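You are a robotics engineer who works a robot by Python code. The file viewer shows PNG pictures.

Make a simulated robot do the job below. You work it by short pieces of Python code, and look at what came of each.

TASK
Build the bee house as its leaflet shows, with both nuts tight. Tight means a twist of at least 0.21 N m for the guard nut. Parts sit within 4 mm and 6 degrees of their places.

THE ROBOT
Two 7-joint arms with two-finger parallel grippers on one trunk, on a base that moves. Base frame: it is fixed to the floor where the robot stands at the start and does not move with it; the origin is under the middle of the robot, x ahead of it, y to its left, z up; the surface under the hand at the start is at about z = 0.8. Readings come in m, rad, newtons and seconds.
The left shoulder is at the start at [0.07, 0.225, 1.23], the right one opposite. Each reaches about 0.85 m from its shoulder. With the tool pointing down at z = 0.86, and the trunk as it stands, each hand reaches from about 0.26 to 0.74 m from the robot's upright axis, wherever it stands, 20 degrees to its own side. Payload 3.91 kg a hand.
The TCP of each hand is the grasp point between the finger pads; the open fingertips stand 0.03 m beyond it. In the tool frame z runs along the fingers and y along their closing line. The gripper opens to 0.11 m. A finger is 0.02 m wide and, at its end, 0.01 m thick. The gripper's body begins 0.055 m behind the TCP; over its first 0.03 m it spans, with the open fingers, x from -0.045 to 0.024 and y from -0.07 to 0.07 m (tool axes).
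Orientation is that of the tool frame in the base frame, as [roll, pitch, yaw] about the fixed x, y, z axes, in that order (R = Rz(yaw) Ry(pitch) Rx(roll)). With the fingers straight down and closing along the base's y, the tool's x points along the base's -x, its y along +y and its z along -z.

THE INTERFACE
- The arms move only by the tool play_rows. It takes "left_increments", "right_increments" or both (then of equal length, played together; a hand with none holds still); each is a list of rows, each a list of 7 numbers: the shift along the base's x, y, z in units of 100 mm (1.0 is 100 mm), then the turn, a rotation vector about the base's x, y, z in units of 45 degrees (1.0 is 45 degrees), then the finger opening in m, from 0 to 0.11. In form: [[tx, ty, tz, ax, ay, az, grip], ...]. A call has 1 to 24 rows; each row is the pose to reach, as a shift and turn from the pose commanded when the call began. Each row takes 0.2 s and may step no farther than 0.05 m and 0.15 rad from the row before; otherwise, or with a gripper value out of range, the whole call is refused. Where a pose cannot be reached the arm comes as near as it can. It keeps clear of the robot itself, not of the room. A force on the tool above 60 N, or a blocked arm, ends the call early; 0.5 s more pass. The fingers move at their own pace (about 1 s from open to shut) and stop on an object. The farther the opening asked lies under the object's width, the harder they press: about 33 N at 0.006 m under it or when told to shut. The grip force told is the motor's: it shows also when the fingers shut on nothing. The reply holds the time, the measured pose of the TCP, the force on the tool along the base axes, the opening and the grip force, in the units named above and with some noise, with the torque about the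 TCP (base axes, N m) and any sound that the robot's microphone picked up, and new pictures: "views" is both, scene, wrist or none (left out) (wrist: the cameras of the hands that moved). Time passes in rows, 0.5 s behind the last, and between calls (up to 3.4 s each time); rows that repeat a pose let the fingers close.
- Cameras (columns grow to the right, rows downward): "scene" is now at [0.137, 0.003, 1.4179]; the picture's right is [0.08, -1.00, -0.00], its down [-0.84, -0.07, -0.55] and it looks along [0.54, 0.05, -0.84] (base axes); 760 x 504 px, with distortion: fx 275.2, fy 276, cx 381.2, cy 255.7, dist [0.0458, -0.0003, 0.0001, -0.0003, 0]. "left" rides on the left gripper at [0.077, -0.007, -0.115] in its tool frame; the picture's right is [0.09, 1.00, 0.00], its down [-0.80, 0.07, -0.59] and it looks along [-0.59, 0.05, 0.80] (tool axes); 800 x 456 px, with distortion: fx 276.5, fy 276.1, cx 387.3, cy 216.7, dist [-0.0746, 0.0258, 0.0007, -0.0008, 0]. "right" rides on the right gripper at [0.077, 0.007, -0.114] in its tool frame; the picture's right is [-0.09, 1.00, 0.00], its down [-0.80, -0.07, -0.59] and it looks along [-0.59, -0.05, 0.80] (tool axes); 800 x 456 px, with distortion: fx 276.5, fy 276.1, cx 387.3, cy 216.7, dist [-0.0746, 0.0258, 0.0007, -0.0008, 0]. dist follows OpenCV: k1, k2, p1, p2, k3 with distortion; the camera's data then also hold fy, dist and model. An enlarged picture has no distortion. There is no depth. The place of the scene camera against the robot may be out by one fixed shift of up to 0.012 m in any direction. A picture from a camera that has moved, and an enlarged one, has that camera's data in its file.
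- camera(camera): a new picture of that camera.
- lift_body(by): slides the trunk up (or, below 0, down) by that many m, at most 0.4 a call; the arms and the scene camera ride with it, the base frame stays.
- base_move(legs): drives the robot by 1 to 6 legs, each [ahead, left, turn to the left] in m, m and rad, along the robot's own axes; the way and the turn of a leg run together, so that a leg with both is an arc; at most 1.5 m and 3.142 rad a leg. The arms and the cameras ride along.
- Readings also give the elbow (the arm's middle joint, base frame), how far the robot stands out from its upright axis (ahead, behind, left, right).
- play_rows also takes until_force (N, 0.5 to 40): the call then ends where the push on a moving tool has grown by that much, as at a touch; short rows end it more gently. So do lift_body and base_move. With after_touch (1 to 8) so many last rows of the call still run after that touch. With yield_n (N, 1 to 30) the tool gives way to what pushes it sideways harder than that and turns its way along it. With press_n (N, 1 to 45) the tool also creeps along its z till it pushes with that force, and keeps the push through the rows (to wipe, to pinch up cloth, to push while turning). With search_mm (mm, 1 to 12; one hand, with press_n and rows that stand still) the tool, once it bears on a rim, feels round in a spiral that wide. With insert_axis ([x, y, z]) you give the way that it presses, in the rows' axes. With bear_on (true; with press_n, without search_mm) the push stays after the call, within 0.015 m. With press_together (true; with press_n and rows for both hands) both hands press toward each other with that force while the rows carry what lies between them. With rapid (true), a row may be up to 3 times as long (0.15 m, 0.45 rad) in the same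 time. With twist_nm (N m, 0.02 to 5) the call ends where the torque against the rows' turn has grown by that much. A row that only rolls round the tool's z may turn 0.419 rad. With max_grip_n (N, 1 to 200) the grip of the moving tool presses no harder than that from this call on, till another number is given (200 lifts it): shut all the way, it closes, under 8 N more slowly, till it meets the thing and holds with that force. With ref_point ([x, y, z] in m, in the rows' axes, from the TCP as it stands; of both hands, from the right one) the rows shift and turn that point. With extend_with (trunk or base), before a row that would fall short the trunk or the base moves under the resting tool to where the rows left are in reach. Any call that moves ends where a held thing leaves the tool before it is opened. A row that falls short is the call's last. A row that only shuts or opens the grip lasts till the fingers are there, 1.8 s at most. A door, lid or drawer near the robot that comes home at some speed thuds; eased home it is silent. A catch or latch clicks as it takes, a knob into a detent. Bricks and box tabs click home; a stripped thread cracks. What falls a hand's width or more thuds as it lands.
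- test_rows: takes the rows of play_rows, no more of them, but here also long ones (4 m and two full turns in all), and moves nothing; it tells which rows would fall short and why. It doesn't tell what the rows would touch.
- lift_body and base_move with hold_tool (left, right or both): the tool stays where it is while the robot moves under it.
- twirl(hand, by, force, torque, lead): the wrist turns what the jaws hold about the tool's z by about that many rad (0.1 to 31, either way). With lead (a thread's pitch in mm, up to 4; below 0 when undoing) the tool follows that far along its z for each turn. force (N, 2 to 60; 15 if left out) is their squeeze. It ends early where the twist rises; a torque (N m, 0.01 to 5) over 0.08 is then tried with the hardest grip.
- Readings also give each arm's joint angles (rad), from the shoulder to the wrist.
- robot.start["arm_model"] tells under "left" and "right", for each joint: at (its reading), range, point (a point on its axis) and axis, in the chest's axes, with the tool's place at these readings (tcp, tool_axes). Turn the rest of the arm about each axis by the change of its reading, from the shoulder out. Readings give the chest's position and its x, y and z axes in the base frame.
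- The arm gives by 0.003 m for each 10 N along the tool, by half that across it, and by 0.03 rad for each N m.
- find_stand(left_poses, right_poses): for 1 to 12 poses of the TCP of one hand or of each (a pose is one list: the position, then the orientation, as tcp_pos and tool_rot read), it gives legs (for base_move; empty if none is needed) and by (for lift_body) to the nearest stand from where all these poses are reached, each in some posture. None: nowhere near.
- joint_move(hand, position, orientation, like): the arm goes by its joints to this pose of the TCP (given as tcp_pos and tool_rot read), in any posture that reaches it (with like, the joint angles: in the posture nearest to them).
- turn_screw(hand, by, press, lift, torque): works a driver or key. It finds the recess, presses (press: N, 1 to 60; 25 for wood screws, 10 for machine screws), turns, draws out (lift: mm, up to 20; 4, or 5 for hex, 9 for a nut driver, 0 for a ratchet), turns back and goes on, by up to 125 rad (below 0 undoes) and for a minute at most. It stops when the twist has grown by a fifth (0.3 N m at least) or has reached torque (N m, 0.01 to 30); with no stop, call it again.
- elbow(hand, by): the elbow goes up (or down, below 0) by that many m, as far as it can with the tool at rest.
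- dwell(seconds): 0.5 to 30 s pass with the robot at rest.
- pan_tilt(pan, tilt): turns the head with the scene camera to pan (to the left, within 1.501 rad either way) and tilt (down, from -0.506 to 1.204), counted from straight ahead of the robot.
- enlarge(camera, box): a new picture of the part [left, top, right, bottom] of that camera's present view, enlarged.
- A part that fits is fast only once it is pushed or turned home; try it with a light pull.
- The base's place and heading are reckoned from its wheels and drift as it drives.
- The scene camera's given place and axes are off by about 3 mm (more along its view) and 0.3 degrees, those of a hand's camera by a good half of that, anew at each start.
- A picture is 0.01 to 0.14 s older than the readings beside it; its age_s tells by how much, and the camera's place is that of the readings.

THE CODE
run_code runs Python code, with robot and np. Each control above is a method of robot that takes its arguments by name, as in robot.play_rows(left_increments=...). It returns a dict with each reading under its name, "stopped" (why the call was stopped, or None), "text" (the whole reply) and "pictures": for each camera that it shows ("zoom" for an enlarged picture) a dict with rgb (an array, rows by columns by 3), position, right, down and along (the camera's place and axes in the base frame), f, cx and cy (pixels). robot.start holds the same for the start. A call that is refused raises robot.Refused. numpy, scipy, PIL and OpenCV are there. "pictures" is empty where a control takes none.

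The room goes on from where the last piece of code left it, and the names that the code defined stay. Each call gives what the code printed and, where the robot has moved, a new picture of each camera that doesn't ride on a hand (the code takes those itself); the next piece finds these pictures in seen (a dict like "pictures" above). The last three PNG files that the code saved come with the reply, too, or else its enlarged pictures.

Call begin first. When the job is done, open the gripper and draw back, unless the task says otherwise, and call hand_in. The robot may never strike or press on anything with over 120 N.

Request:
begin()

```text
The code runs in /workdir/runs/start0.
t: 0.0
left_tcp_pos: [0.4798, 0.1798, 1.0996]
left_tool_rot: [3.138, -0.002, -3.141]
left_contact_force: [0.2, -0.8, -0.3]
left_ft_torque: [0.0, 0.02, -0.01]
left_grip_width: 0.1098
left_grasp_force: 0.1
left_joint angles: [2.227, 0.665, -1.993, 1.798, -1.464, 0.487, 2.623]
left_elbow: [0.2713, 0.3989, 1.3753]
right_tcp_pos: [0.4104, -0.1733, 1.0992]
right_tool_rot: [3.141, 0.001, 3.14]
right_contact_force: [-0.7, -0.5, -0.3]
right_ft_torque: [0.04, 0.01, 0.0]
right_grip_width: 0.1101
right_grasp_force: 0.0
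right_joint angles: [2.283, 0.761, -1.923, 2.087, -1.463, 0.506, 2.834]
right_elbow: [0.251, -0.418, 1.3757]
trunk travel left (down, up): [-0.725, 0.215]
robot x, y, heading: [0.0012, -0.0003, -0.002]
stands out: [0.53, 0.265, 0.468, 0.494]
chest position: [0.0083, -0.0027, 1.2302]
chest axes: [[1.0, -0.0005, -0.007], [0.0005, 1.0, 0.0024], [0.007, -0.0025, 1.0]]
head pan, tilt: [0.086, 0.988]
at 0 s; pictures: scene
```

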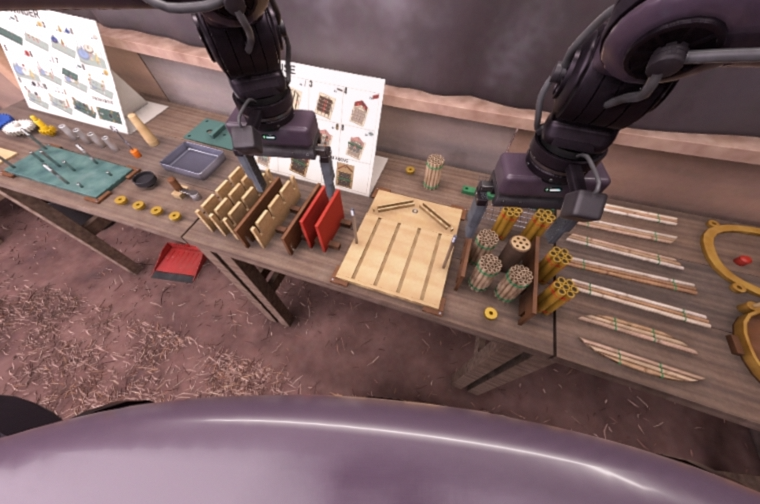

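```python
from PIL import Image
import cv2, json
print(robot.start.keys())
print(robot.start['arm_model'])
def save(p,name):
    Image.fromarray(p['rgb']).save(name)
r=robot.enlarge(camera='scene',box=[250,55,400,205]); save(r['pictures']['zoom'],'a.png'); print(r['text'])
r=robot.enlarge(camera='scene',box=[320,150,600,335]); save(r['pictures']['zoom'],'b.png')
r=robot.enlarge(camera='scene',box=[170,140,370,275]); save(r['pictures']['zoom'],'c.png')
print({k:v for k,v in r['pictures']['zoom'].items() if k!='rgb'})
```

```text
dict_keys(['stopped', 'text', 't', 'left_tcp_pos', 'left_tool_rot', 'left_contact_force', 'left_ft_torque', 'left_grip_width', 'left_grasp_force', 'left_joint angles', 'left_elbow', 'right_tcp_pos', 'right_tool_rot', 'right_contact_force', 'right_ft_torque', 'right_grip_width', 'right_grasp_force', 'right_joint angles', 'right_elbow', 'trunk travel left (down, up)', 'robot x, y, heading', 'stands out', 'chest position', 'chest axes', 'head pan, tilt', 'pictures', 'arm_model'])
{'left': {'at': [2.22739, 0.66427, -1.99282, 1.79839, -1.46346, 0.48712, 2.62288], 'range': [[-1.15192, 2.96706], [-0.40143, 2.56563], [-2.56563, 2.56563], [0.03491, 2.51327], [-1.46608, 1.46608], [-2.00713, 2.00713], [-3.00197, 3.00197]], 'point': [[0.0614, 0.158, -0.0001], [0.0614, 0.228, -0.0002], [0.1172, 0.2836, 0.0433], [0.2614, 0.3989, 0.1453], [0.4298, 0.1686, 0.1308], [0.4612, 0.1857, 0.0649], [0.4619, 0.1855, 0.0099]], 'axis': [[0.0, -1.0, 0.0024], [-0.616, 0.0019, 0.7877], [-0.6202, -0.6177, -0.4835], [0.363, 0.3204, -0.875], [-0.7612, -0.4396, -0.4768], [-0.4955, 0.8686, -0.0099], [-0.0135, 0.0037, 0.9999]], 'slides': [False, False, False, False, False, False, False], 'tcp': [0.4637, 0.185, -0.1251], 'tool_axes': [[-0.9999, 0.0002, -0.0135], [0.0002, 1.0, -0.0037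], [0.0135, -0.0037, -0.9999]]}, 'right': {'at': [2.28219, 0.76131, -1.92388, 2.08794, -1.46328, 0.5058, 2.83424], 'range': [[-1.15192, 2.96706], [-0.40143, 2.56563], [-2.56563, 2.56563], [0.03491, 2.51327], [-1.46608, 1.46608], [-2.00713, 2.00713], [-3.00197, 3.00197]], 'point': [[0.0614, -0.152, 0.0007], [0.0614, -0.222, 0.0009], [0.1105, -0.284, 0.0439], [0.2392, -0.415, 0.1476], [0.3561, -0.1549, 0.1308], [0.3916, -0.1662, 0.0657], [0.3923, -0.1665, 0.0107]], 'axis': [[0.0, -1.0, 0.0024], [0.6582, -0.0019, -0.7528], [0.5449, -0.6888, 0.4782], [-0.438, 0.2525, 0.8628], [0.8272, -0.2627, 0.4968], [0.3031, 0.953, -0.0007], [0.0132, -0.005, -0.9999]], 'slides': [False, False, False, False, False, False, False], 'tcp': [0.3941, -0.1671, -0.1243], 'tool_axes': [[-0.9999, 0.0005, -0.0132], [0.0006, 1.0, -0.005], [0.0132, -0.005, -0.9999]]}}
3.46 times; it has an f, cx and cy of its own
{'position': array([0.137 , 0.003 , 1.4179]), 'right': array([ 0.0849, -0.9964, -0.003 ]), 'down': array([-0.8352, -0.0695, -0.5455]), 'along': array([ 0.5433,  0.0488, -0.8381]), 'f': 1038.9, 'cx': 789.3, 'cy': 431.9, 'age_s': 0.083}
at 0 s; pictures: a.png, b.png, c.png
```

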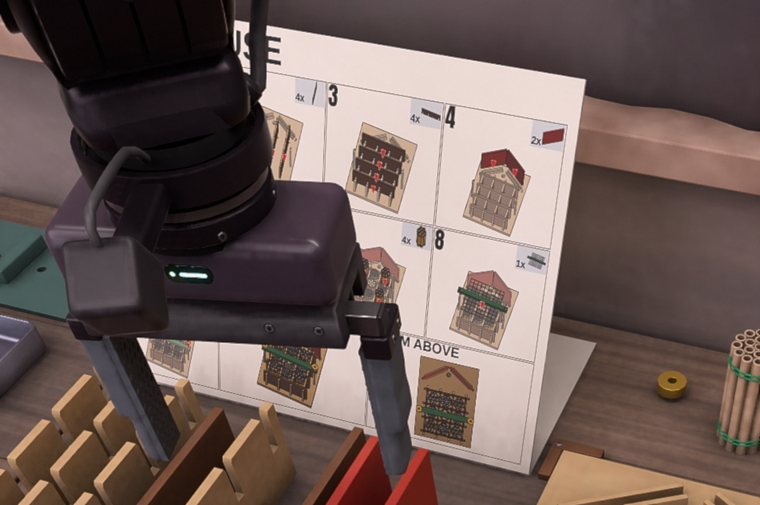

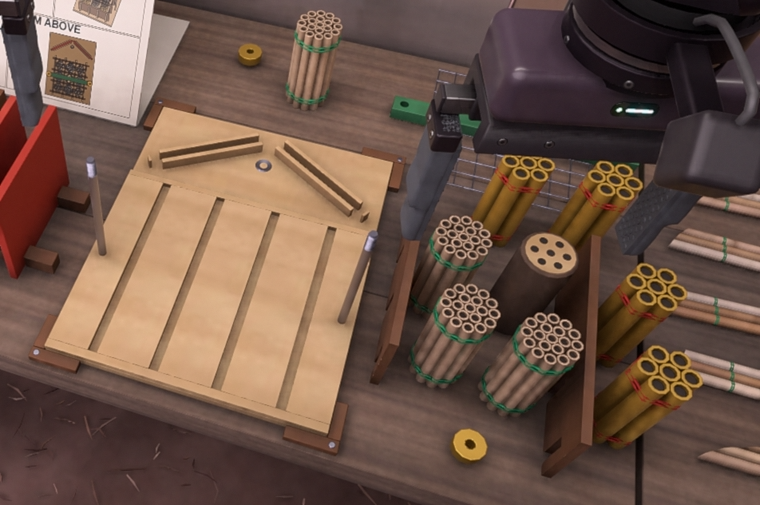

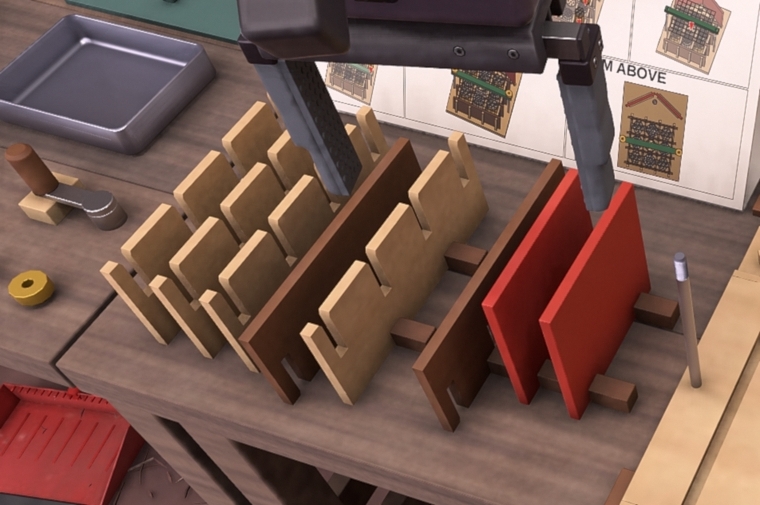

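```python
r=robot.camera(camera='left'); save(r['pictures']['left'],'a.png'); print(r['text']); print({k:v for k,v in r['pictures']['left'].items() if k!='rgb'})
r=robot.camera(camera='right'); save(r['pictures']['right'],'b.png'); print({k:v for k,v in r['pictures']['right'].items() if k!='rgb'})
print({k:v for k,v in robot.start['pictures']['scene'].items() if k!='rgb'})
```

```text
taken
{'position': array([0.401 , 0.1729, 1.2155]), 'right': array([-0.088 ,  0.9961,  0.0015]), 'down': array([0.8012, 0.0699, 0.5942]), 'along': array([ 0.5919,  0.0535, -0.8043]), 'f': 276.5, 'cx': 387.3, 'cy': 216.7, 'fy': 276.1, 'dist': array([-0.0746,  0.0258,  0.0007, -0.0008,  0.    ]), 'model': 'radial', 'age_s': 0.084}
{'position': array([ 0.3315, -0.165 ,  1.2133]), 'right': array([ 8.840e-02,  9.961e-01, -4.000e-04]), 'down': array([ 0.8012, -0.0708,  0.5943]), 'along': array([ 0.5919, -0.0529, -0.8043]), 'f': 276.5, 'cx': 387.3, 'cy': 216.7, 'fy': 276.1, 'dist': array([-0.0746,  0.0258,  0.0007, -0.0008,  0.    ]), 'model': 'radial', 'age_s': 0.092}
{'position': array([0.137 , 0.003 , 1.4179]), 'right': array([ 0.0849, -0.9964, -0.003 ]), 'down': array([-0.8352, -0.0695, -0.5455]), 'along': array([ 0.5433,  0.0488, -0.8381]), 'f': 275.2, 'cx': 381.2, 'cy': 255.7, 'fy': 276.0, 'dist': array([ 0.0458, -0.0003,  0.0001, -0.0003,  0.    ]), 'model': 'radial', 'age_s': 0.083}
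at 0 s; pictures: a.png, b.png
```

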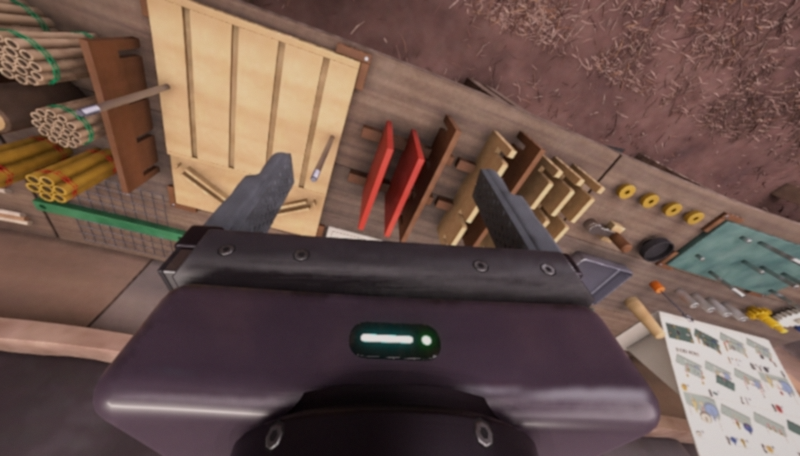

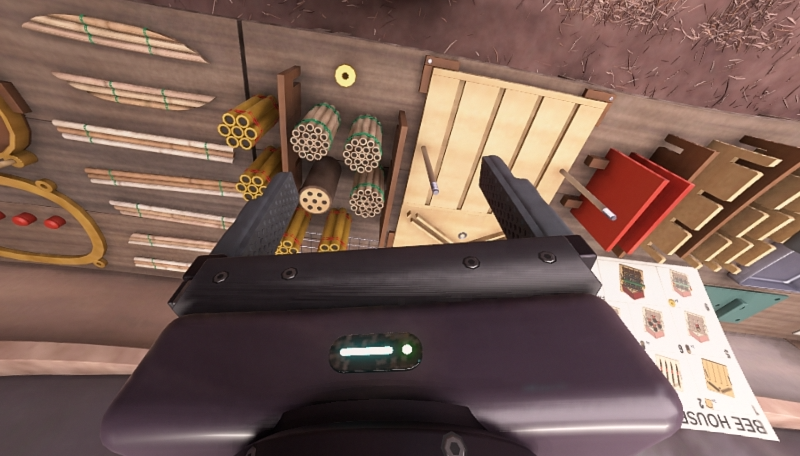

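```python
from scipy.spatial.transform import Rotation as Rot
np.set_printoptions(precision=4,suppress=True,linewidth=150)
S={'r':robot.start}
GR={'left':0.11,'right':0.11}
def upd(r):
    if 'left_tcp_pos' in r: S['r']=r
    return r
def pos(h): return np.array(S['r'][h+'_tcp_pos'],float)
def rot(h): return Rot.from_euler('xyz',S['r'][h+'_tool_rot'])
def Rdown(yaw_deg=0,):
    # fingers down; yaw 0: closing along base y, camera on the robot's side
    return Rot.from_euler('z',yaw_deg,degrees=True)*Rot.from_euler('xyz',[np.pi,0,np.pi])
def brief(h,r=None):
    r=r or S['r']
    R=Rot.from_euler('xyz',r[h+'_tool_rot']); 
    d=(R*Rdown(0).inv()).as_euler('xyz',degrees=True)
    print(h,'t=%.1f'%r['t'],'p',np.array(r[h+'_tcp_pos']),'rpy',d.round(1),'F',r[h+'_contact_force'],'T',r[h+'_ft_torque'],'w',r[h+'_grip_width'],'g',r[h+'_grasp_force'],'stop',r['stopped'])
def extra(r):
    keys=('t:','left_','right_','trunk travel','robot x','stands out','chest ','head pan')
    s=[l for l in r['text'].split('\n') if not l.startswith(keys)]
    if s: print('  >>',' | '.join(s))
def mkrows(dp,rv,grip,step=0.03,astep=0.12,hold=0,n=None):
    dp=np.array(dp,float); rv=np.array(rv,float)
    if n is None: n=int(max(1,np.ceil(np.linalg.norm(dp)/step-1e-9),np.ceil(np.linalg.norm(rv)/astep-1e-9)))
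    rows=[list(dp*10*(i+1)/n)+list(rv/(np.pi/4)*(i+1)/n)+[grip] for i in range(n)]
    rows+= [rows[-1]]*hold
    return [[float(x) for x in r] for r in rows]
def play(h,rows,quiet=False,**k):
    r=upd(robot.play_rows(**{h+'_increments':rows},**k))
    GR[h]=rows[-1][6]
    if not quiet or r['stopped']: brief(h,r)
    extra(r)
    return r
def rel(h,dp=(0,0,0),rv=(0,0,0),grip=None,step=0.03,astep=0.12,hold=0,quiet=False,**k):
    g=GR[h] if grip is None else grip
    dp=np.array(dp,float); rv=np.array(rv,float)
    n=int(max(1,np.ceil(np.linalg.norm(dp)/step-1e-9),np.ceil(np.linalg.norm(rv)/astep-1e-9)))
    m=int(np.ceil(n/(24-hold)))
    for i in range(m):
        r=play(h,mkrows(dp/m,rv/m,g,step,astep,hold if i==m-1 else 0),quiet=quiet or i<m-1,**k)
        if r['stopped']: break
    return r
def goto(h,p=None,R=None,**k):
    dp=np.zeros(3) if p is None else np.array(p,float)-pos(h)
    rv=np.zeros(3) if R is None else (R*rot(h).inv()).as_rotvec()
    return rel(h,dp,rv,**k)
r=goto('left',[0.36,0.42,1.15],Rdown(0))
print(r['text'])
r=robot.enlarge(camera='scene',box=[230,50,400,205]); save(r['pictures']['zoom'],'a.png')
```

```text
left t=2.0 p [0.408  0.3257 1.1307] rpy [-0.1  0.1 -0.1] F [-0.3, -1.0, 0.1] T [0.0, 0.01, 0.03] w 0.1098 g 0.2 stop None
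  >> left hand out of reach, approached as far as the arm can: row 7 (row 7: joint 3, 5 at its end (1 is at the shoulder); short by 0.025 m and 0.0 rad) | left joints allow a turn about the tool's z of: [5.236, -0.698]
t: 2.0
left_tcp_pos: [0.408, 0.3257, 1.1307]
left_tool_rot: [-3.14, -0.001, 3.139]
left_contact_force: [-0.3, -1.0, 0.1]
left_ft_torque: [0.0, 0.01, 0.03]
left_grip_width: 0.1098
left_grasp_force: 0.2
left_joint angles: [2.831, 0.979, -2.557, 2.021, -1.48, 0.588, 2.314]
left_elbow: [0.1393, 0.466, 1.3957]
left hand out of reach, approached as far as the arm can: row 7 (row 7: joint 3, 5 at its end (1 is at the shoulder); short by 0.025 m and 0.0 rad)
right_tcp_pos: [0.4106, -0.1738, 1.099]
right_tool_rot: [3.141, -0.001, 3.14]
right_contact_force: [0.3, -0.5, 0.0]
right_ft_torque: [-0.02, 0.01, -0.01]
right_grip_width: 0.1101
right_grasp_force: 0.1
right_joint angles: [2.281, 0.764, -1.927, 2.086, -1.463, 0.504, 2.829]
right_elbow: [0.2493, -0.421, 1.373]
left joints allow a turn about the tool's z of: [5.236, -0.698]
trunk travel left (down, up): [-0.725, 0.215]
robot x, y, heading: [0.0014, -0.0003, -0.002]
stands out: [0.459, 0.265, 0.546, 0.494]
chest position: [0.0086, -0.0019, 1.231]
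chest axes: [[1.0, -0.0007, -0.0065], [0.0007, 1.0, 0.0019], [0.0065, -0.0019, 1.0]]
head pan, tilt: [0.086, 0.988]
at 2 s; pictures: scene, a.png
```

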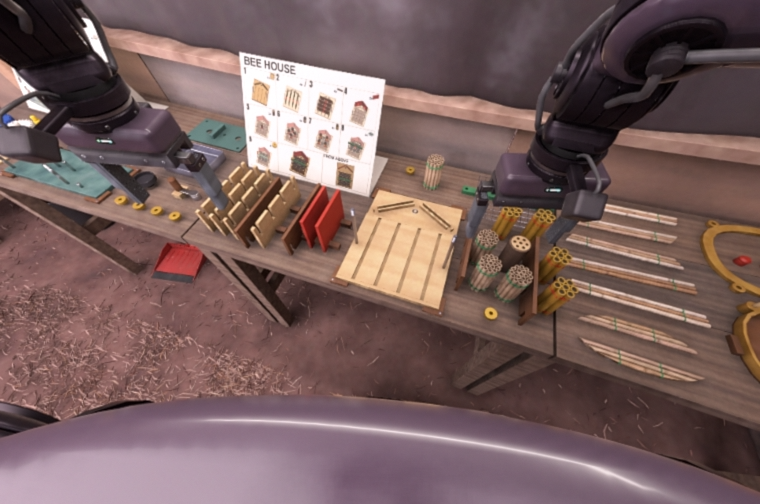

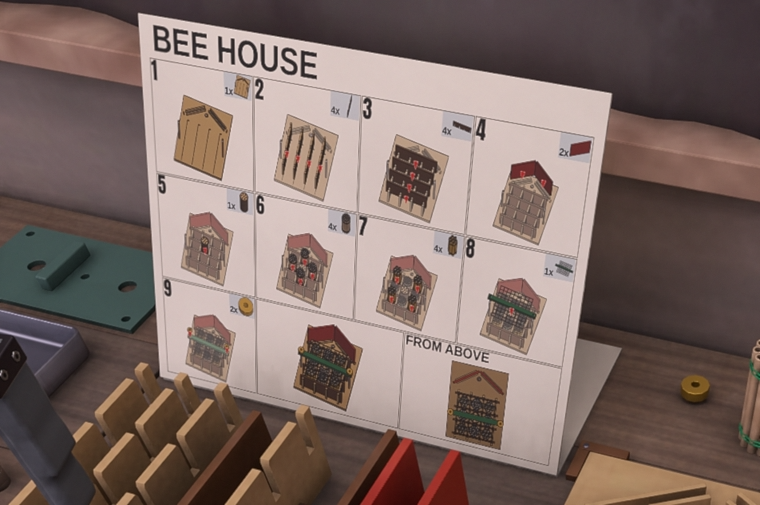

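```python
def zoom(cam,box,name=None):
    r=robot.enlarge(camera=cam,box=[float(b) for b in box]); p=r['pictures']['zoom']
    if name: save(p,name)
    return p
zoom('scene',[240,65,320,115],'a.png')
zoom('scene',[300,75,385,130],'b.png')
zoom('scene',[240,105,320,175],'c.png')
```

```text
at 2 s; pictures: a.png, b.png, c.png
```

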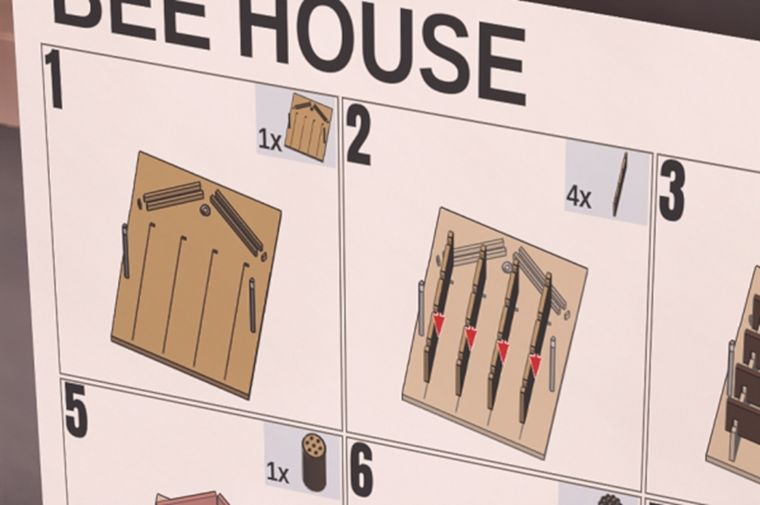

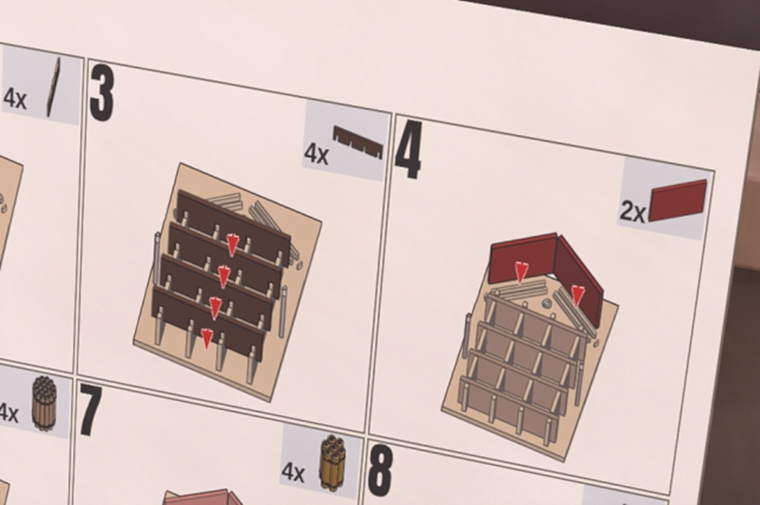

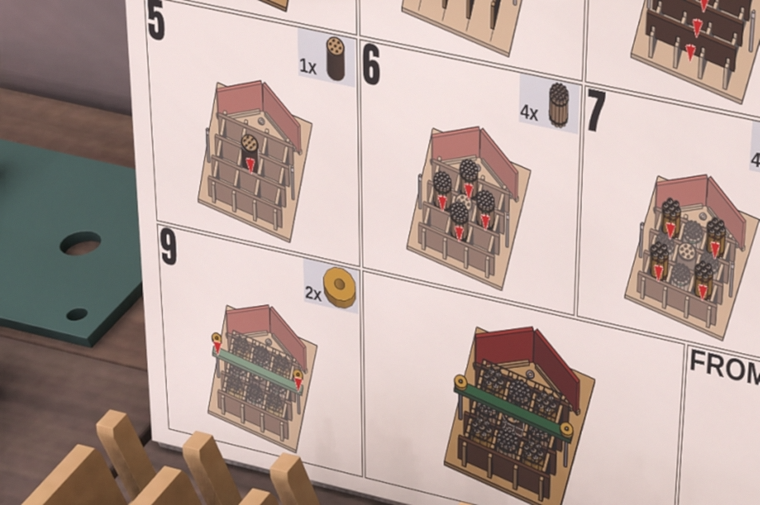

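```python
zoom('scene',[275,110,345,156],'a.png')
zoom('scene',[315,115,385,162],'b.png')
zoom('scene',[285,145,370,198],'c.png')
```

```text
at 2 s; pictures: a.png, b.png, c.png
```

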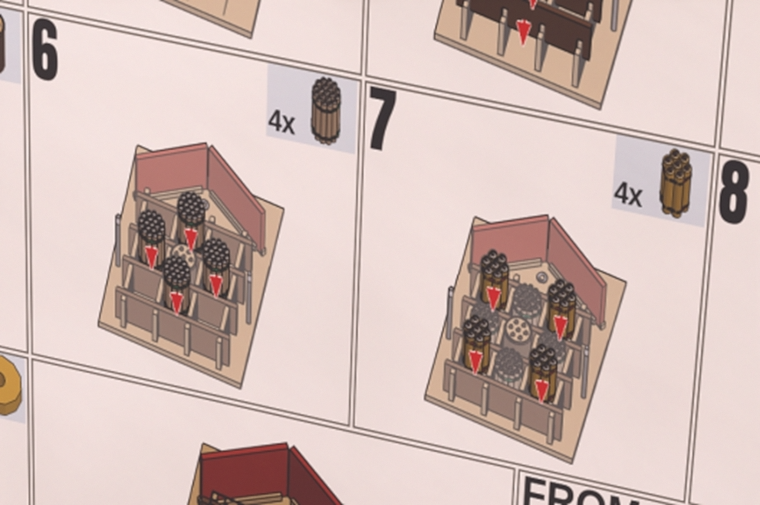

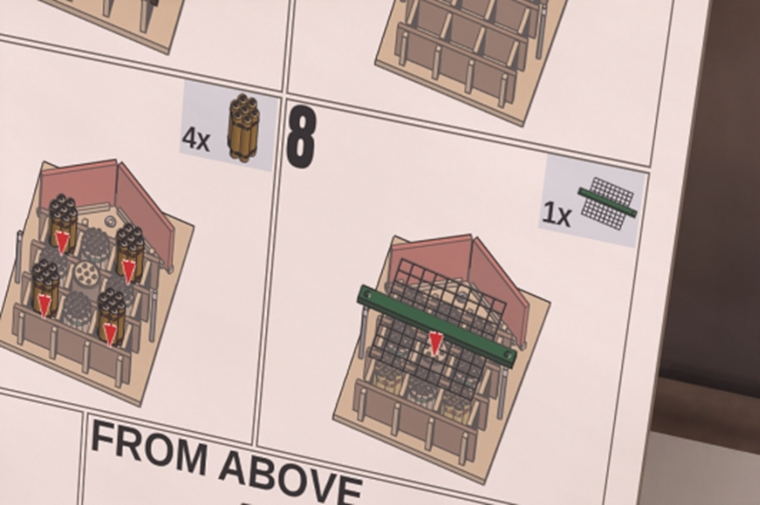

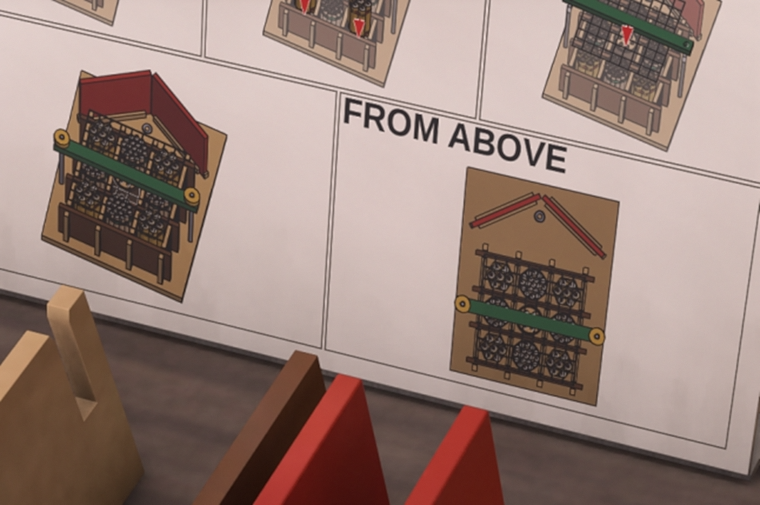

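```python
def ray(p,u,v):
    if 'dist' in p and p.get('dist') is not None:
        K=np.array([[p['f'],0,p['cx']],[0,p.get('fy',p['f']),p['cy']],[0,0,1.]])
        xy=cv2.undistortPointsIter(np.array([[[u,v]]],float),K,np.array(p['dist'],float),None,None,(3,100,1e-10))[0,0]
    else:
        xy=np.array([(u-p['cx'])/p['f'],(v-p['cy'])/p.get('fy',p['f'])])
    d=xy[0]*np.array(p['right'])+xy[1]*np.array(p['down'])+np.array(p['along'])
    return np.array(p['position'],float),d/np.linalg.norm(d)
def onz(p,u,v,z):
    o,d=ray(p,u,v); return o+d*(z-o[2])/d[2]
def proj(p,X):
    X=np.atleast_2d(np.array(X,float))-np.array(p['position'])
    c=np.stack([X@np.array(p['right']),X@np.array(p['down']),X@np.array(p['along'])],1)
    x=c[:,0]/c[:,2]; y=c[:,1]/c[:,2]
    if p.get('dist') is not None:
        k1,k2,p1,p2,k3=p['dist']; r2=x*x+y*y; f=1+k1*r2+k2*r2*r2+k3*r2**3
        x,y=x*f+2*p1*x*y+p2*(r2+2*x*x), y*f+p1*(r2+2*y*y)+2*p2*x*y
    return np.stack([p['cx']+p['f']*x,p['cy']+p.get('fy',p['f'])*y],1)
def tri(obs):
    A=np.zeros((3,3)); b=np.zeros(3); rs=[]
    for p,u,v in obs:
        o,d=ray(p,u,v); M=np.eye(3)-np.outer(d,d); A+=M; b+=M@o; rs.append((o,M))
    X=np.linalg.solve(A,b)
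    return X,[round(float(np.linalg.norm(M@(X-o)))*1000,2) for o,M in rs]
P0=robot.start['pictures']['scene']
PL=robot.camera(camera='left')['pictures']['left']
PR=robot.camera(camera='right')['pictures']['right']
print(tri([(P0,490,313),(PR,345,75)]))
print(tri([(P0,415,211),(PR,462,236)]))
for n,uv in dict(fl=(337,276),fr=(438,310),bl=(377,190),br=(464,209)).items(): print(n,onz(P0,*uv,0.81))
for n,uv in dict(e1=(195,243),e2=(552,357),e3=(759,425),nut2=(410,170),reed=(431,187)).items(): print(n,onz(P0,*uv,0.80))
save(PL,'a.png')
zoom('scene',[430,140,620,335],'b.png')
```

```text
(array([ 0.3898, -0.2237,  0.8189]), [3.2, 3.2])
(array([ 0.7042, -0.0486,  0.7958]), [2.89, 2.89])
fl [0.4614 0.1439 0.81  ]
fr [ 0.3922 -0.1061  0.81  ]
bl [0.7722 0.072  0.81  ]
br [ 0.7141 -0.1905  0.81  ]
e1 [0.5365 0.5454 0.8   ]
e2 [ 0.313  -0.3437  0.8   ]
e3 [ 0.2332 -0.6689  0.8   ]
nut2 [ 0.8845 -0.0279  0.8   ]
reed [ 0.8096 -0.0968  0.8   ]
at 2 s; pictures: a.png, b.png
```

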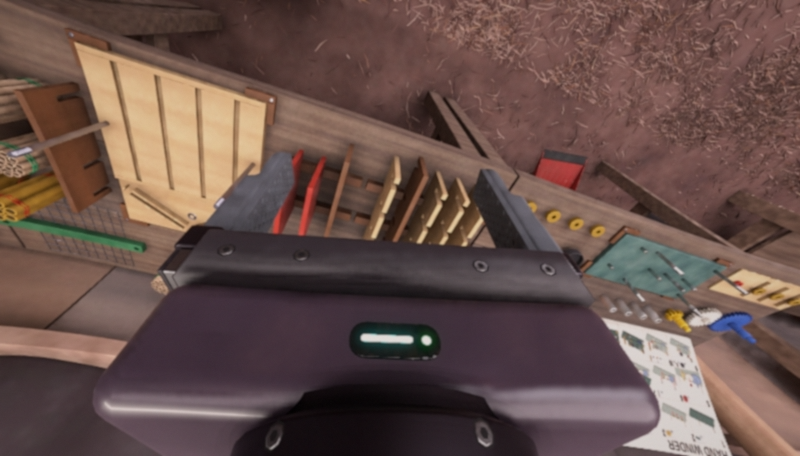

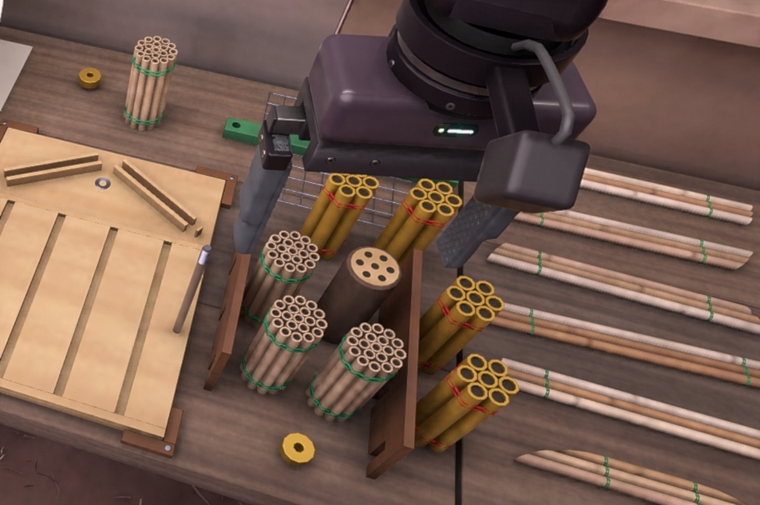

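```python
import time
AM=robot.start['arm_model']
from scipy.optimize import least_squares
def rodr(a,t):
    K=np.array([[0,-a[2],a[1]],[a[2],0,-a[0]],[-a[1],a[0],0]]); return np.eye(3)+np.sin(t)*K+(1-np.cos(t))*K@K
AX={h:[np.array(a)/np.linalg.norm(a) for a in AM[h]['axis']] for h in AM}
PT={h:np.array(AM[h]['point']) for h in AM}
def fk(h,q,full=False):
    m=AM[h]; R=np.eye(3); t=np.zeros(3); pts=[]; axs=[]
    for i in range(7):
        pts.append(R@PT[h][i]+t); axs.append(R@AX[h][i])
        Ri=rodr(AX[h][i],q[i]-m['at'][i]); ti=PT[h][i]-Ri@PT[h][i]
        t=R@ti+t; R=R@Ri
    p=R@np.array(m['tcp'])+t; Rt=R@np.array(m['tool_axes']).T
    return (p,Rt,np.array(pts),np.array(axs)) if full else (p,Rt)
def ik(h,p,Rt,q0,margin=0.03,it=80):
    rg=np.array(AM[h]['range']); lo=rg[:,0]+margin; hi=rg[:,1]-margin
    q=np.clip(np.array(q0,float),lo,hi)
    for k in range(it):
        pp,RR,pts,axs=fk(h,q,True)
        e=np.r_[p-pp,0.3*cv2.Rodrigues(Rt@RR.T)[0].ravel()]
        if np.linalg.norm(e)<3e-4: return q,np.linalg.norm(e)
        J=np.r_[np.cross(axs,pp-pts).T,0.3*axs.T]
        act=np.ones(7)
        for _ in range(3):
            Ja=J*act; dq=Ja.T@np.linalg.solve(Ja@Ja.T+1e-4*np.eye(6),e)
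            bad=((q<=lo+1e-9)&(dq<0))|((q>=hi-1e-9)&(dq>0))
            if not bad.any(): break
            act[bad]=0
        dq*=min(1,0.3/max(1e-9,np.abs(dq).max()))
        q=np.clip(q+dq,lo,hi)
    return q,np.linalg.norm(e)
r=S['r']
for h in ('left','right'):
    p,Rt=fk(h,r[h+'_joint angles']); C=np.array(r['chest axes']).T
    print(C@p+r['chest position'],r[h+'_tcp_pos'])
t0=time.time()
for dz in (0.28,0.33,0.38,0.43,0.48):
    print('tcp below chest',dz)
    for x in np.arange(0.8,0.2,-0.05):
        s=''
        for y in np.arange(0.55,-0.31,-0.05):
            q,e=ik('left',np.array([x,y,-dz]),Rdown(0).as_matrix(),AM['left']['at'],it=40)
            s+='#' if e<1e-3 else '.'
        print('%.2f'%x,s)
print(time.time()-t0)
```

```text
[0.3999 0.3288 1.1333] [0.408, 0.3257, 1.1307]
[ 0.4024 -0.1703  1.103 ] [0.4106, -0.1738, 1.099]
tcp below chest 0.28
0.80 ..................
0.75 ..................
0.70 ..................
0.65 ....######........
0.60 .###########......
0.55 #############.....
0.50 ##############....
0.45 ###############...
0.40 ##########........
0.35 ....####..........
0.30 ###..###..........
0.25 ####..............
0.20 ###...............
tcp below chest 0.33
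0.80 ..................
0.75 ..................
0.70 ..................
0.65 ....######........
0.60 .###########......
0.55 #############.....
0.50 ##############....
0.45 ###############...
0.40 ###########.......
0.35 #########.........
0.30 ########..........
0.25 ######............
0.20 ####..............
tcp below chest 0.38
0.80 ..................
0.75 ..................
0.70 ..................
0.65 .....####.........
0.60 ..##########......
0.55 #############.....
0.50 ##############....
0.45 ###############...
0.40 ###############...
0.35 ##########........
0.30 #########.........
0.25 ########..........
0.20 ######............
tcp below chest 0.43
0.80 ..................
0.75 ..................
0.70 ..................
0.65 ..................
0.60 ..#########.......
0.55 #############.....
0.50 ##############....
0.45 ##############....
0.40 ###############...
0.35 ############.##...
0.30 ##########........
0.25 #########.........
0.20 ########..........
tcp below chest 0.48
0.80 ..................
0.75 ..................
0.70 ..................
0.65 ..................
0.60 ...#######........
0.55 .###########......
0.50 ##############....
0.45 ###############...
0.40 ###############...
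0.35 ###############...
0.30 ################..
0.25 ###########.......
0.20 ##########........
13.70996618270874
at 2 s; pictures: none, as the robot has not moved
```

```python
def cam(c,name=None):
    p=robot.camera(camera=c)['pictures'][c]
    if name: save(p,name)
    return p
r=robot.lift_body(by=0.08); upd(r); brief('left'); extra(r); print(r['chest position'])
goto('left',[0.40,0.28,1.17],Rdown(-100))
PL=cam('left','a.png')
```

```text
left t=3.5 p [0.4069 0.3255 1.2108] rpy [-0.   0.1 -0.1] F [-0.2, -0.4, 0.3] T [0.02, 0.01, -0.02] w 0.1098 g 0.2 stop None
[0.0093, -0.0023, 1.3095]
left t=7.7 p [0.3983 0.2821 1.1707] rpy [ -0.1  -0.2 -99.6] F [0.4, 0.0, -0.1] T [-0.07, -0.04, 0.01] w 0.1098 g 0.1 stop None
  >> left joints allow a turn about the tool's z of: [3.665, -2.094]
at 8 s; pictures: scene, a.png
```

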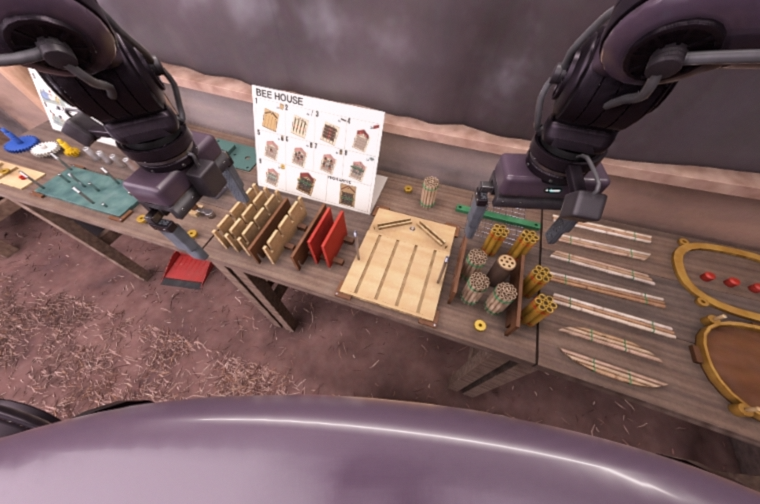

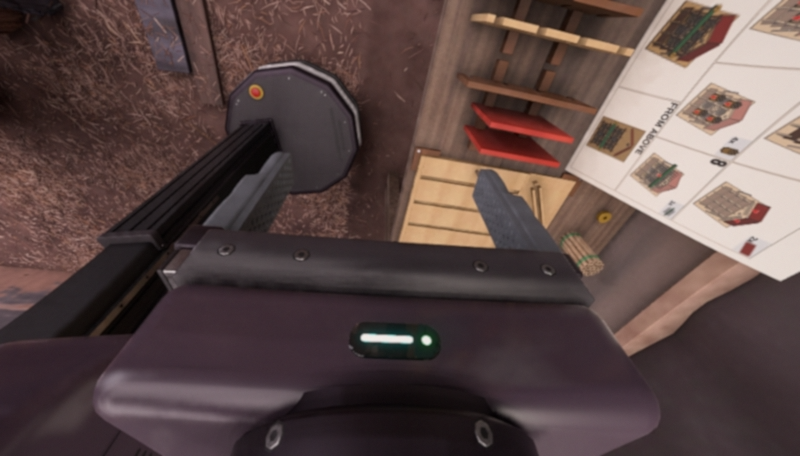

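```python
th=np.radians(-14.1)
def uv(p): return np.array([p[0]*np.cos(th)+p[1]*np.sin(th),-p[0]*np.sin(th)+p[1]*np.cos(th)])
P1=seen['scene']
for n,q in dict(l=(292,331),r1=(453,388),r2=(466,395),l2=(147,279)).items(): print(n,uv(onz(P1,*q,0.0)))
for n,q in dict(e1=(188,256),e2=(536,365),e3=(759,442),pl=(339,292),pr=(433,321),bl=(378,208),br=(457,227)).items(): print(n,uv(onz(P1,*q,0.80)))
zoom('scene',[420,300,580,410],'a.png')
zoom('scene',[170,230,330,340],'b.png')
```

```text
l [0.4315 0.661 ]
r1 [ 0.4386 -0.2261]
r2 [ 0.4295 -0.2905]
l2 [0.4435 1.6322]
e1 [0.3757 0.729 ]
e2 [ 0.3894 -0.2605]
e3 [ 0.3892 -0.6634]
pl [0.4102 0.2587]
pr [ 0.4137 -0.0078]
bl [0.7418 0.2597]
br [ 0.746  -0.0098]
at 8 s; pictures: a.png, b.png
```

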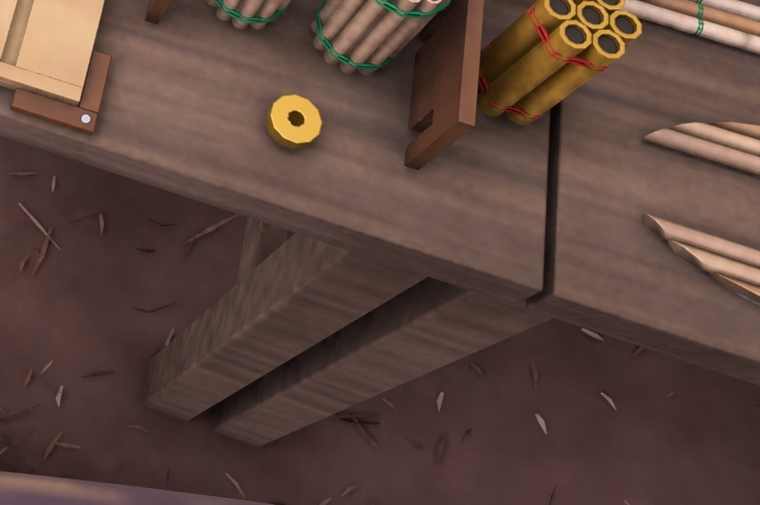

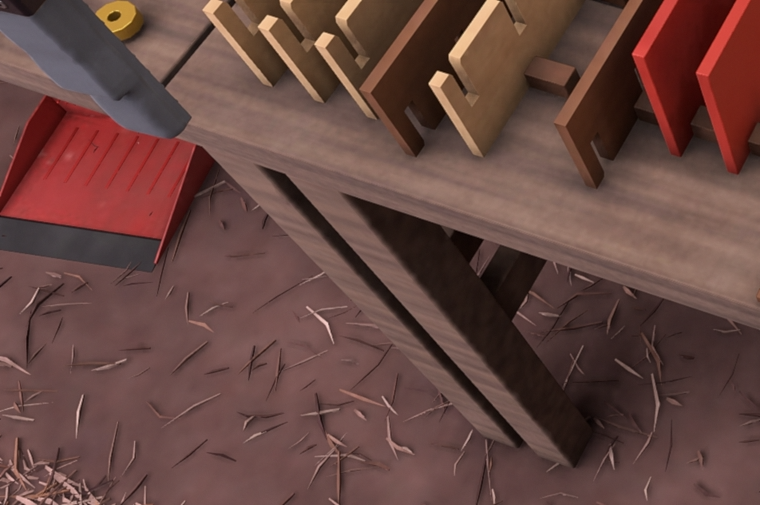

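```python
goto('left',[0.40,0.26,1.17],Rdown(0))
r=upd(robot.base_move(legs=[[0,0,np.radians(-13.8)],[0.12,0.14,0]])); print(r['text'])
```

```text
left t=11.1 p [0.4012 0.2588 1.1691] rpy [ 0.4 -0.2 -0.5] F [0.1, 0.1, 0.4] T [-0.04, 0.0, 0.0] w 0.1098 g 0.0 stop None
  >> left joints allow a turn about the tool's z of: [5.585, -0.349]
t: 14.1
left_tcp_pos: [0.6001, 0.2651, 1.1671]
left_tool_rot: [-3.139, 0.001, 2.898]
left_contact_force: [-1.0, -0.4, 0.0]
left_ft_torque: [-0.01, -0.01, 0.01]
left_grip_width: 0.1098
left_grasp_force: 0.1
left_joint angles: [2.553, 0.96, -2.299, 2.14, -1.408, 0.496, 2.592]
left_elbow: [0.437, 0.5097, 1.4576]
right_tcp_pos: [0.5069, -0.1561, 1.1785]
right_tool_rot: [-3.14, -0.004, 2.9]
right_contact_force: [0.4, -0.3, -0.5]
right_ft_torque: [0.02, 0.0, 0.0]
right_grip_width: 0.1101
right_grasp_force: 0.1
right_joint angles: [2.276, 0.761, -1.932, 2.073, -1.461, 0.503, 2.82]
right_elbow: [0.291, -0.3603, 1.4558]
trunk travel left (down, up): [-0.805, 0.135]
robot x, y, heading: [0.1499, 0.1038, -0.239]
stands out: [0.459, 0.265, 0.542, 0.489]
chest position: [0.1546, 0.1055, 1.3093]
chest axes: [[0.971, -0.2392, -0.0045], [0.2392, 0.971, -0.0012], [0.0046, 0.0001, 1.0]]
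head pan, tilt: [0.086, 0.988]
at 14 s; pictures: scene
```

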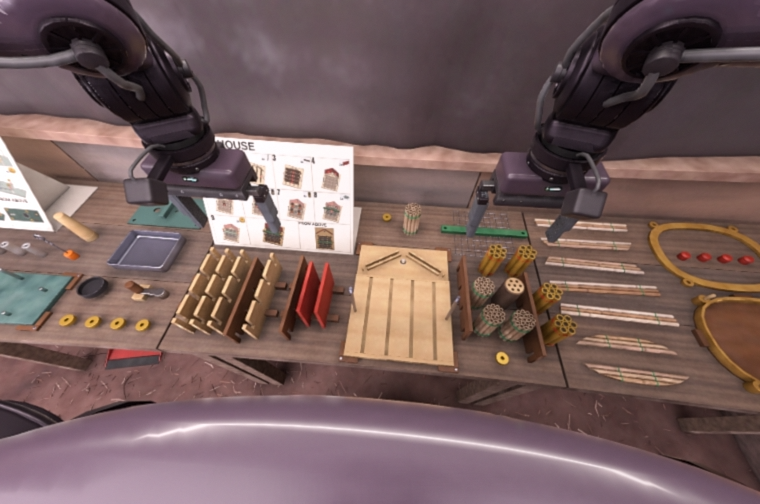

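```python
W={'t':np.array([0.1499,0.1038,0.]),'R':Rot.from_euler('z',-0.239)}
def toW(p): return W['R'].inv().apply(np.array(p,float)-W['t'])
def vW(v): return W['R'].inv().apply(np.array(v,float))
def vB(v): return W['R'].apply(np.array(v,float))
def toB(p): return W['R'].apply(np.array(p,float))+W['t']
def pos(h,r=None): return toW((r or S['r'])[h+'_tcp_pos'])
def rot(h,r=None): return W['R'].inv()*Rot.from_euler('xyz',(r or S['r'])[h+'_tool_rot'])
def frc(h,r=None): return vW((r or S['r'])[h+'_contact_force'])
def brief(h,r=None):
    r=r or S['r']
    d=(rot(h,r)*Rdown(0).inv()).as_euler('xyz',degrees=True)
    print(h,'t=%.1f'%r['t'],'p',pos(h,r),'rpy',d.round(1),'F',frc(h,r).round(1),'T',vW(r[h+'_ft_torque']).round(2),'w',r[h+'_grip_width'],'g',r[h+'_grasp_force'],'stop',r['stopped'])
def extra(r):
    keys=('t:','left_','right_','trunk travel','robot x','stands out','chest ','head pan','left joints allow','right joints allow')
    s=[l for l in r['text'].split('\n') if not l.startswith(keys)]
    if s: print('  >>',' | '.join(s))
def rowsB(rows): return [[float(x) for x in list(vB(r[:3]))+list(vB(r[3:6]))+[r[6]]] for r in rows]
def play(h,rows,quiet=False,**k):
    for key in ('ref_point','insert_axis'):
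        if key in k: k[key]=[float(x) for x in vB(k[key])]
    r=upd(robot.play_rows(**{h+'_increments':rowsB(rows)},**k))
    GR[h]=rows[-1][6]
    if not quiet or r['stopped']: brief(h,r)
    extra(r)
    return r
def picW(p):
    q=dict(p); q['position']=toW(p['position'])
    for k in ('right','down','along'): q[k]=vW(p[k])
    return q
a=[]
for i in range(6):
    r=robot.camera(camera='left'); p=r['pictures']['left']; a.append(np.r_[p['position'],p['along'],p['right']])
print(np.array(a)); print(r.keys())
for i in range(3):
    r=robot.dwell(seconds=0.5); print(r['left_tcp_pos'],r['left_tool_rot'])
    p=robot.camera(camera='left')['pictures']['left']; print(np.r_[p['position'],p['along'],p['right']])
```

```text
[[ 0.5215  0.2784  1.2823  0.5872 -0.0943 -0.804   0.1548  0.9879 -0.0027]
 [ 0.5215  0.2784  1.2823  0.5872 -0.0943 -0.804   0.1548  0.9879 -0.0027]
 [ 0.5215  0.2784  1.2823  0.5872 -0.0943 -0.804   0.1548  0.9879 -0.0027]
 [ 0.5215  0.2784  1.2823  0.5872 -0.0943 -0.804   0.1548  0.9879 -0.0027]
 [ 0.5215  0.2784  1.2823  0.5872 -0.0943 -0.804   0.1548  0.9879 -0.0027]
 [ 0.5215  0.2784  1.2823  0.5872 -0.0943 -0.804   0.1548  0.9879 -0.0027]]
dict_keys(['stopped', 'text', 'taken', 'pictures'])
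[0.599, 0.2642, 1.1679] [-3.139, 0.001, 2.896]
[ 0.521   0.2763  1.2843  0.5867 -0.0935 -0.8044  0.1544  0.988  -0.0021]
[0.5988, 0.2645, 1.1688] [-3.139, 0.003, 2.898]
[ 0.5205  0.277   1.2843  0.587  -0.0921 -0.8044  0.1538  0.9881 -0.0009]
[0.5988, 0.2645, 1.1687] [-3.139, 0.001, 2.896]
[ 0.5205  0.277   1.2843  0.5868 -0.092  -0.8046  0.1539  0.988  -0.0007]
at 16 s; pictures: scene
```

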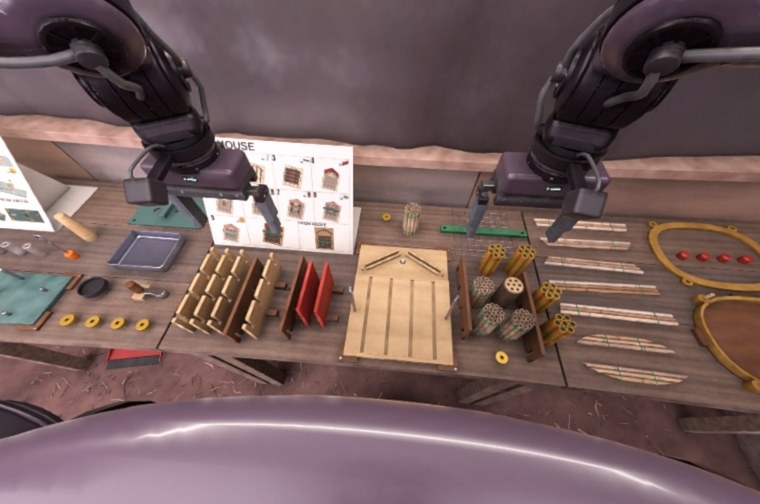

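```python
CAL={}
def corr(p,c):
    q=picW(p); q['cam']=c; q['raw']=(q['position'].copy(),np.array([q['right'],q['down'],q['along']]).T)
    return applycal(q)
def applycal(q,d=None):
    d=CAL.get(q['cam']) if d is None else d
    o,M=q['raw']
    U,_,Vt=np.linalg.svd(M); M=U@Vt
    if d is not None:
        o=o+M@d[:3]; M=M@Rot.from_rotvec(d[3:6]).as_matrix()
    q=dict(q); q['position']=o; q['right'],q['down'],q['along']=M.T
    return q
def cam(c,name=None):
    p=corr(robot.camera(camera=c)['pictures'][c],c)
    if name: save(p,name)
    return p
def zoom(c,box,name=None):
    p=corr(robot.enlarge(camera=c,box=[float(b) for b in box])['pictures']['zoom'],c)
    if name: save(p,name)
    return p
goto('right',[0.42,-0.32,1.17],Rdown(20))
goto('left',[0.36,0.10,1.10],Rdown(-20))
A1=cam('left','a.png')
Z=zoom('scene',[320,225,480,385],'b.png')
Z2=zoom('scene',[435,190,595,380],'c.png')
print({k:v for k,v in Z.items() if k!='rgb'},Z['rgb'].shape)
```

```text
right t=17.8 p [ 0.4185 -0.3224  1.1695] rpy [ 0.1  0.1 19.9] F [ 0.3  0.1 -0.5] T [0.   0.02 0.  ] w 0.1101 g 0.1 stop None
left t=19.6 p [0.3597 0.1    1.0989] rpy [ -0.3   0.3 -19.5] F [ 0.3  0.8 -0.2] T [0.02 0.   0.01] w 0.1098 g 0.0 stop None
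{'position': array([0.13  , 0.0071, 1.4992]), 'right': array([ 0.0827, -0.9966, -0.0009]), 'down': array([-0.8334, -0.0686, -0.5484]), 'along': array([ 0.5464,  0.0461, -0.8362]), 'f': 877.8, 'cx': 320.5, 'cy': 97.4, 'age_s': 0.076, 'cam': 'scene', 'raw': (array([0.13  , 0.0071, 1.4992]), array([[ 0.0827, -0.8334,  0.5464],
       [-0.9966, -0.0687,  0.0461],
       [-0.0009, -0.5484, -0.8362]]))} (505, 760, 3)
at 20 s; pictures: scene, a.png, b.png, c.png
```

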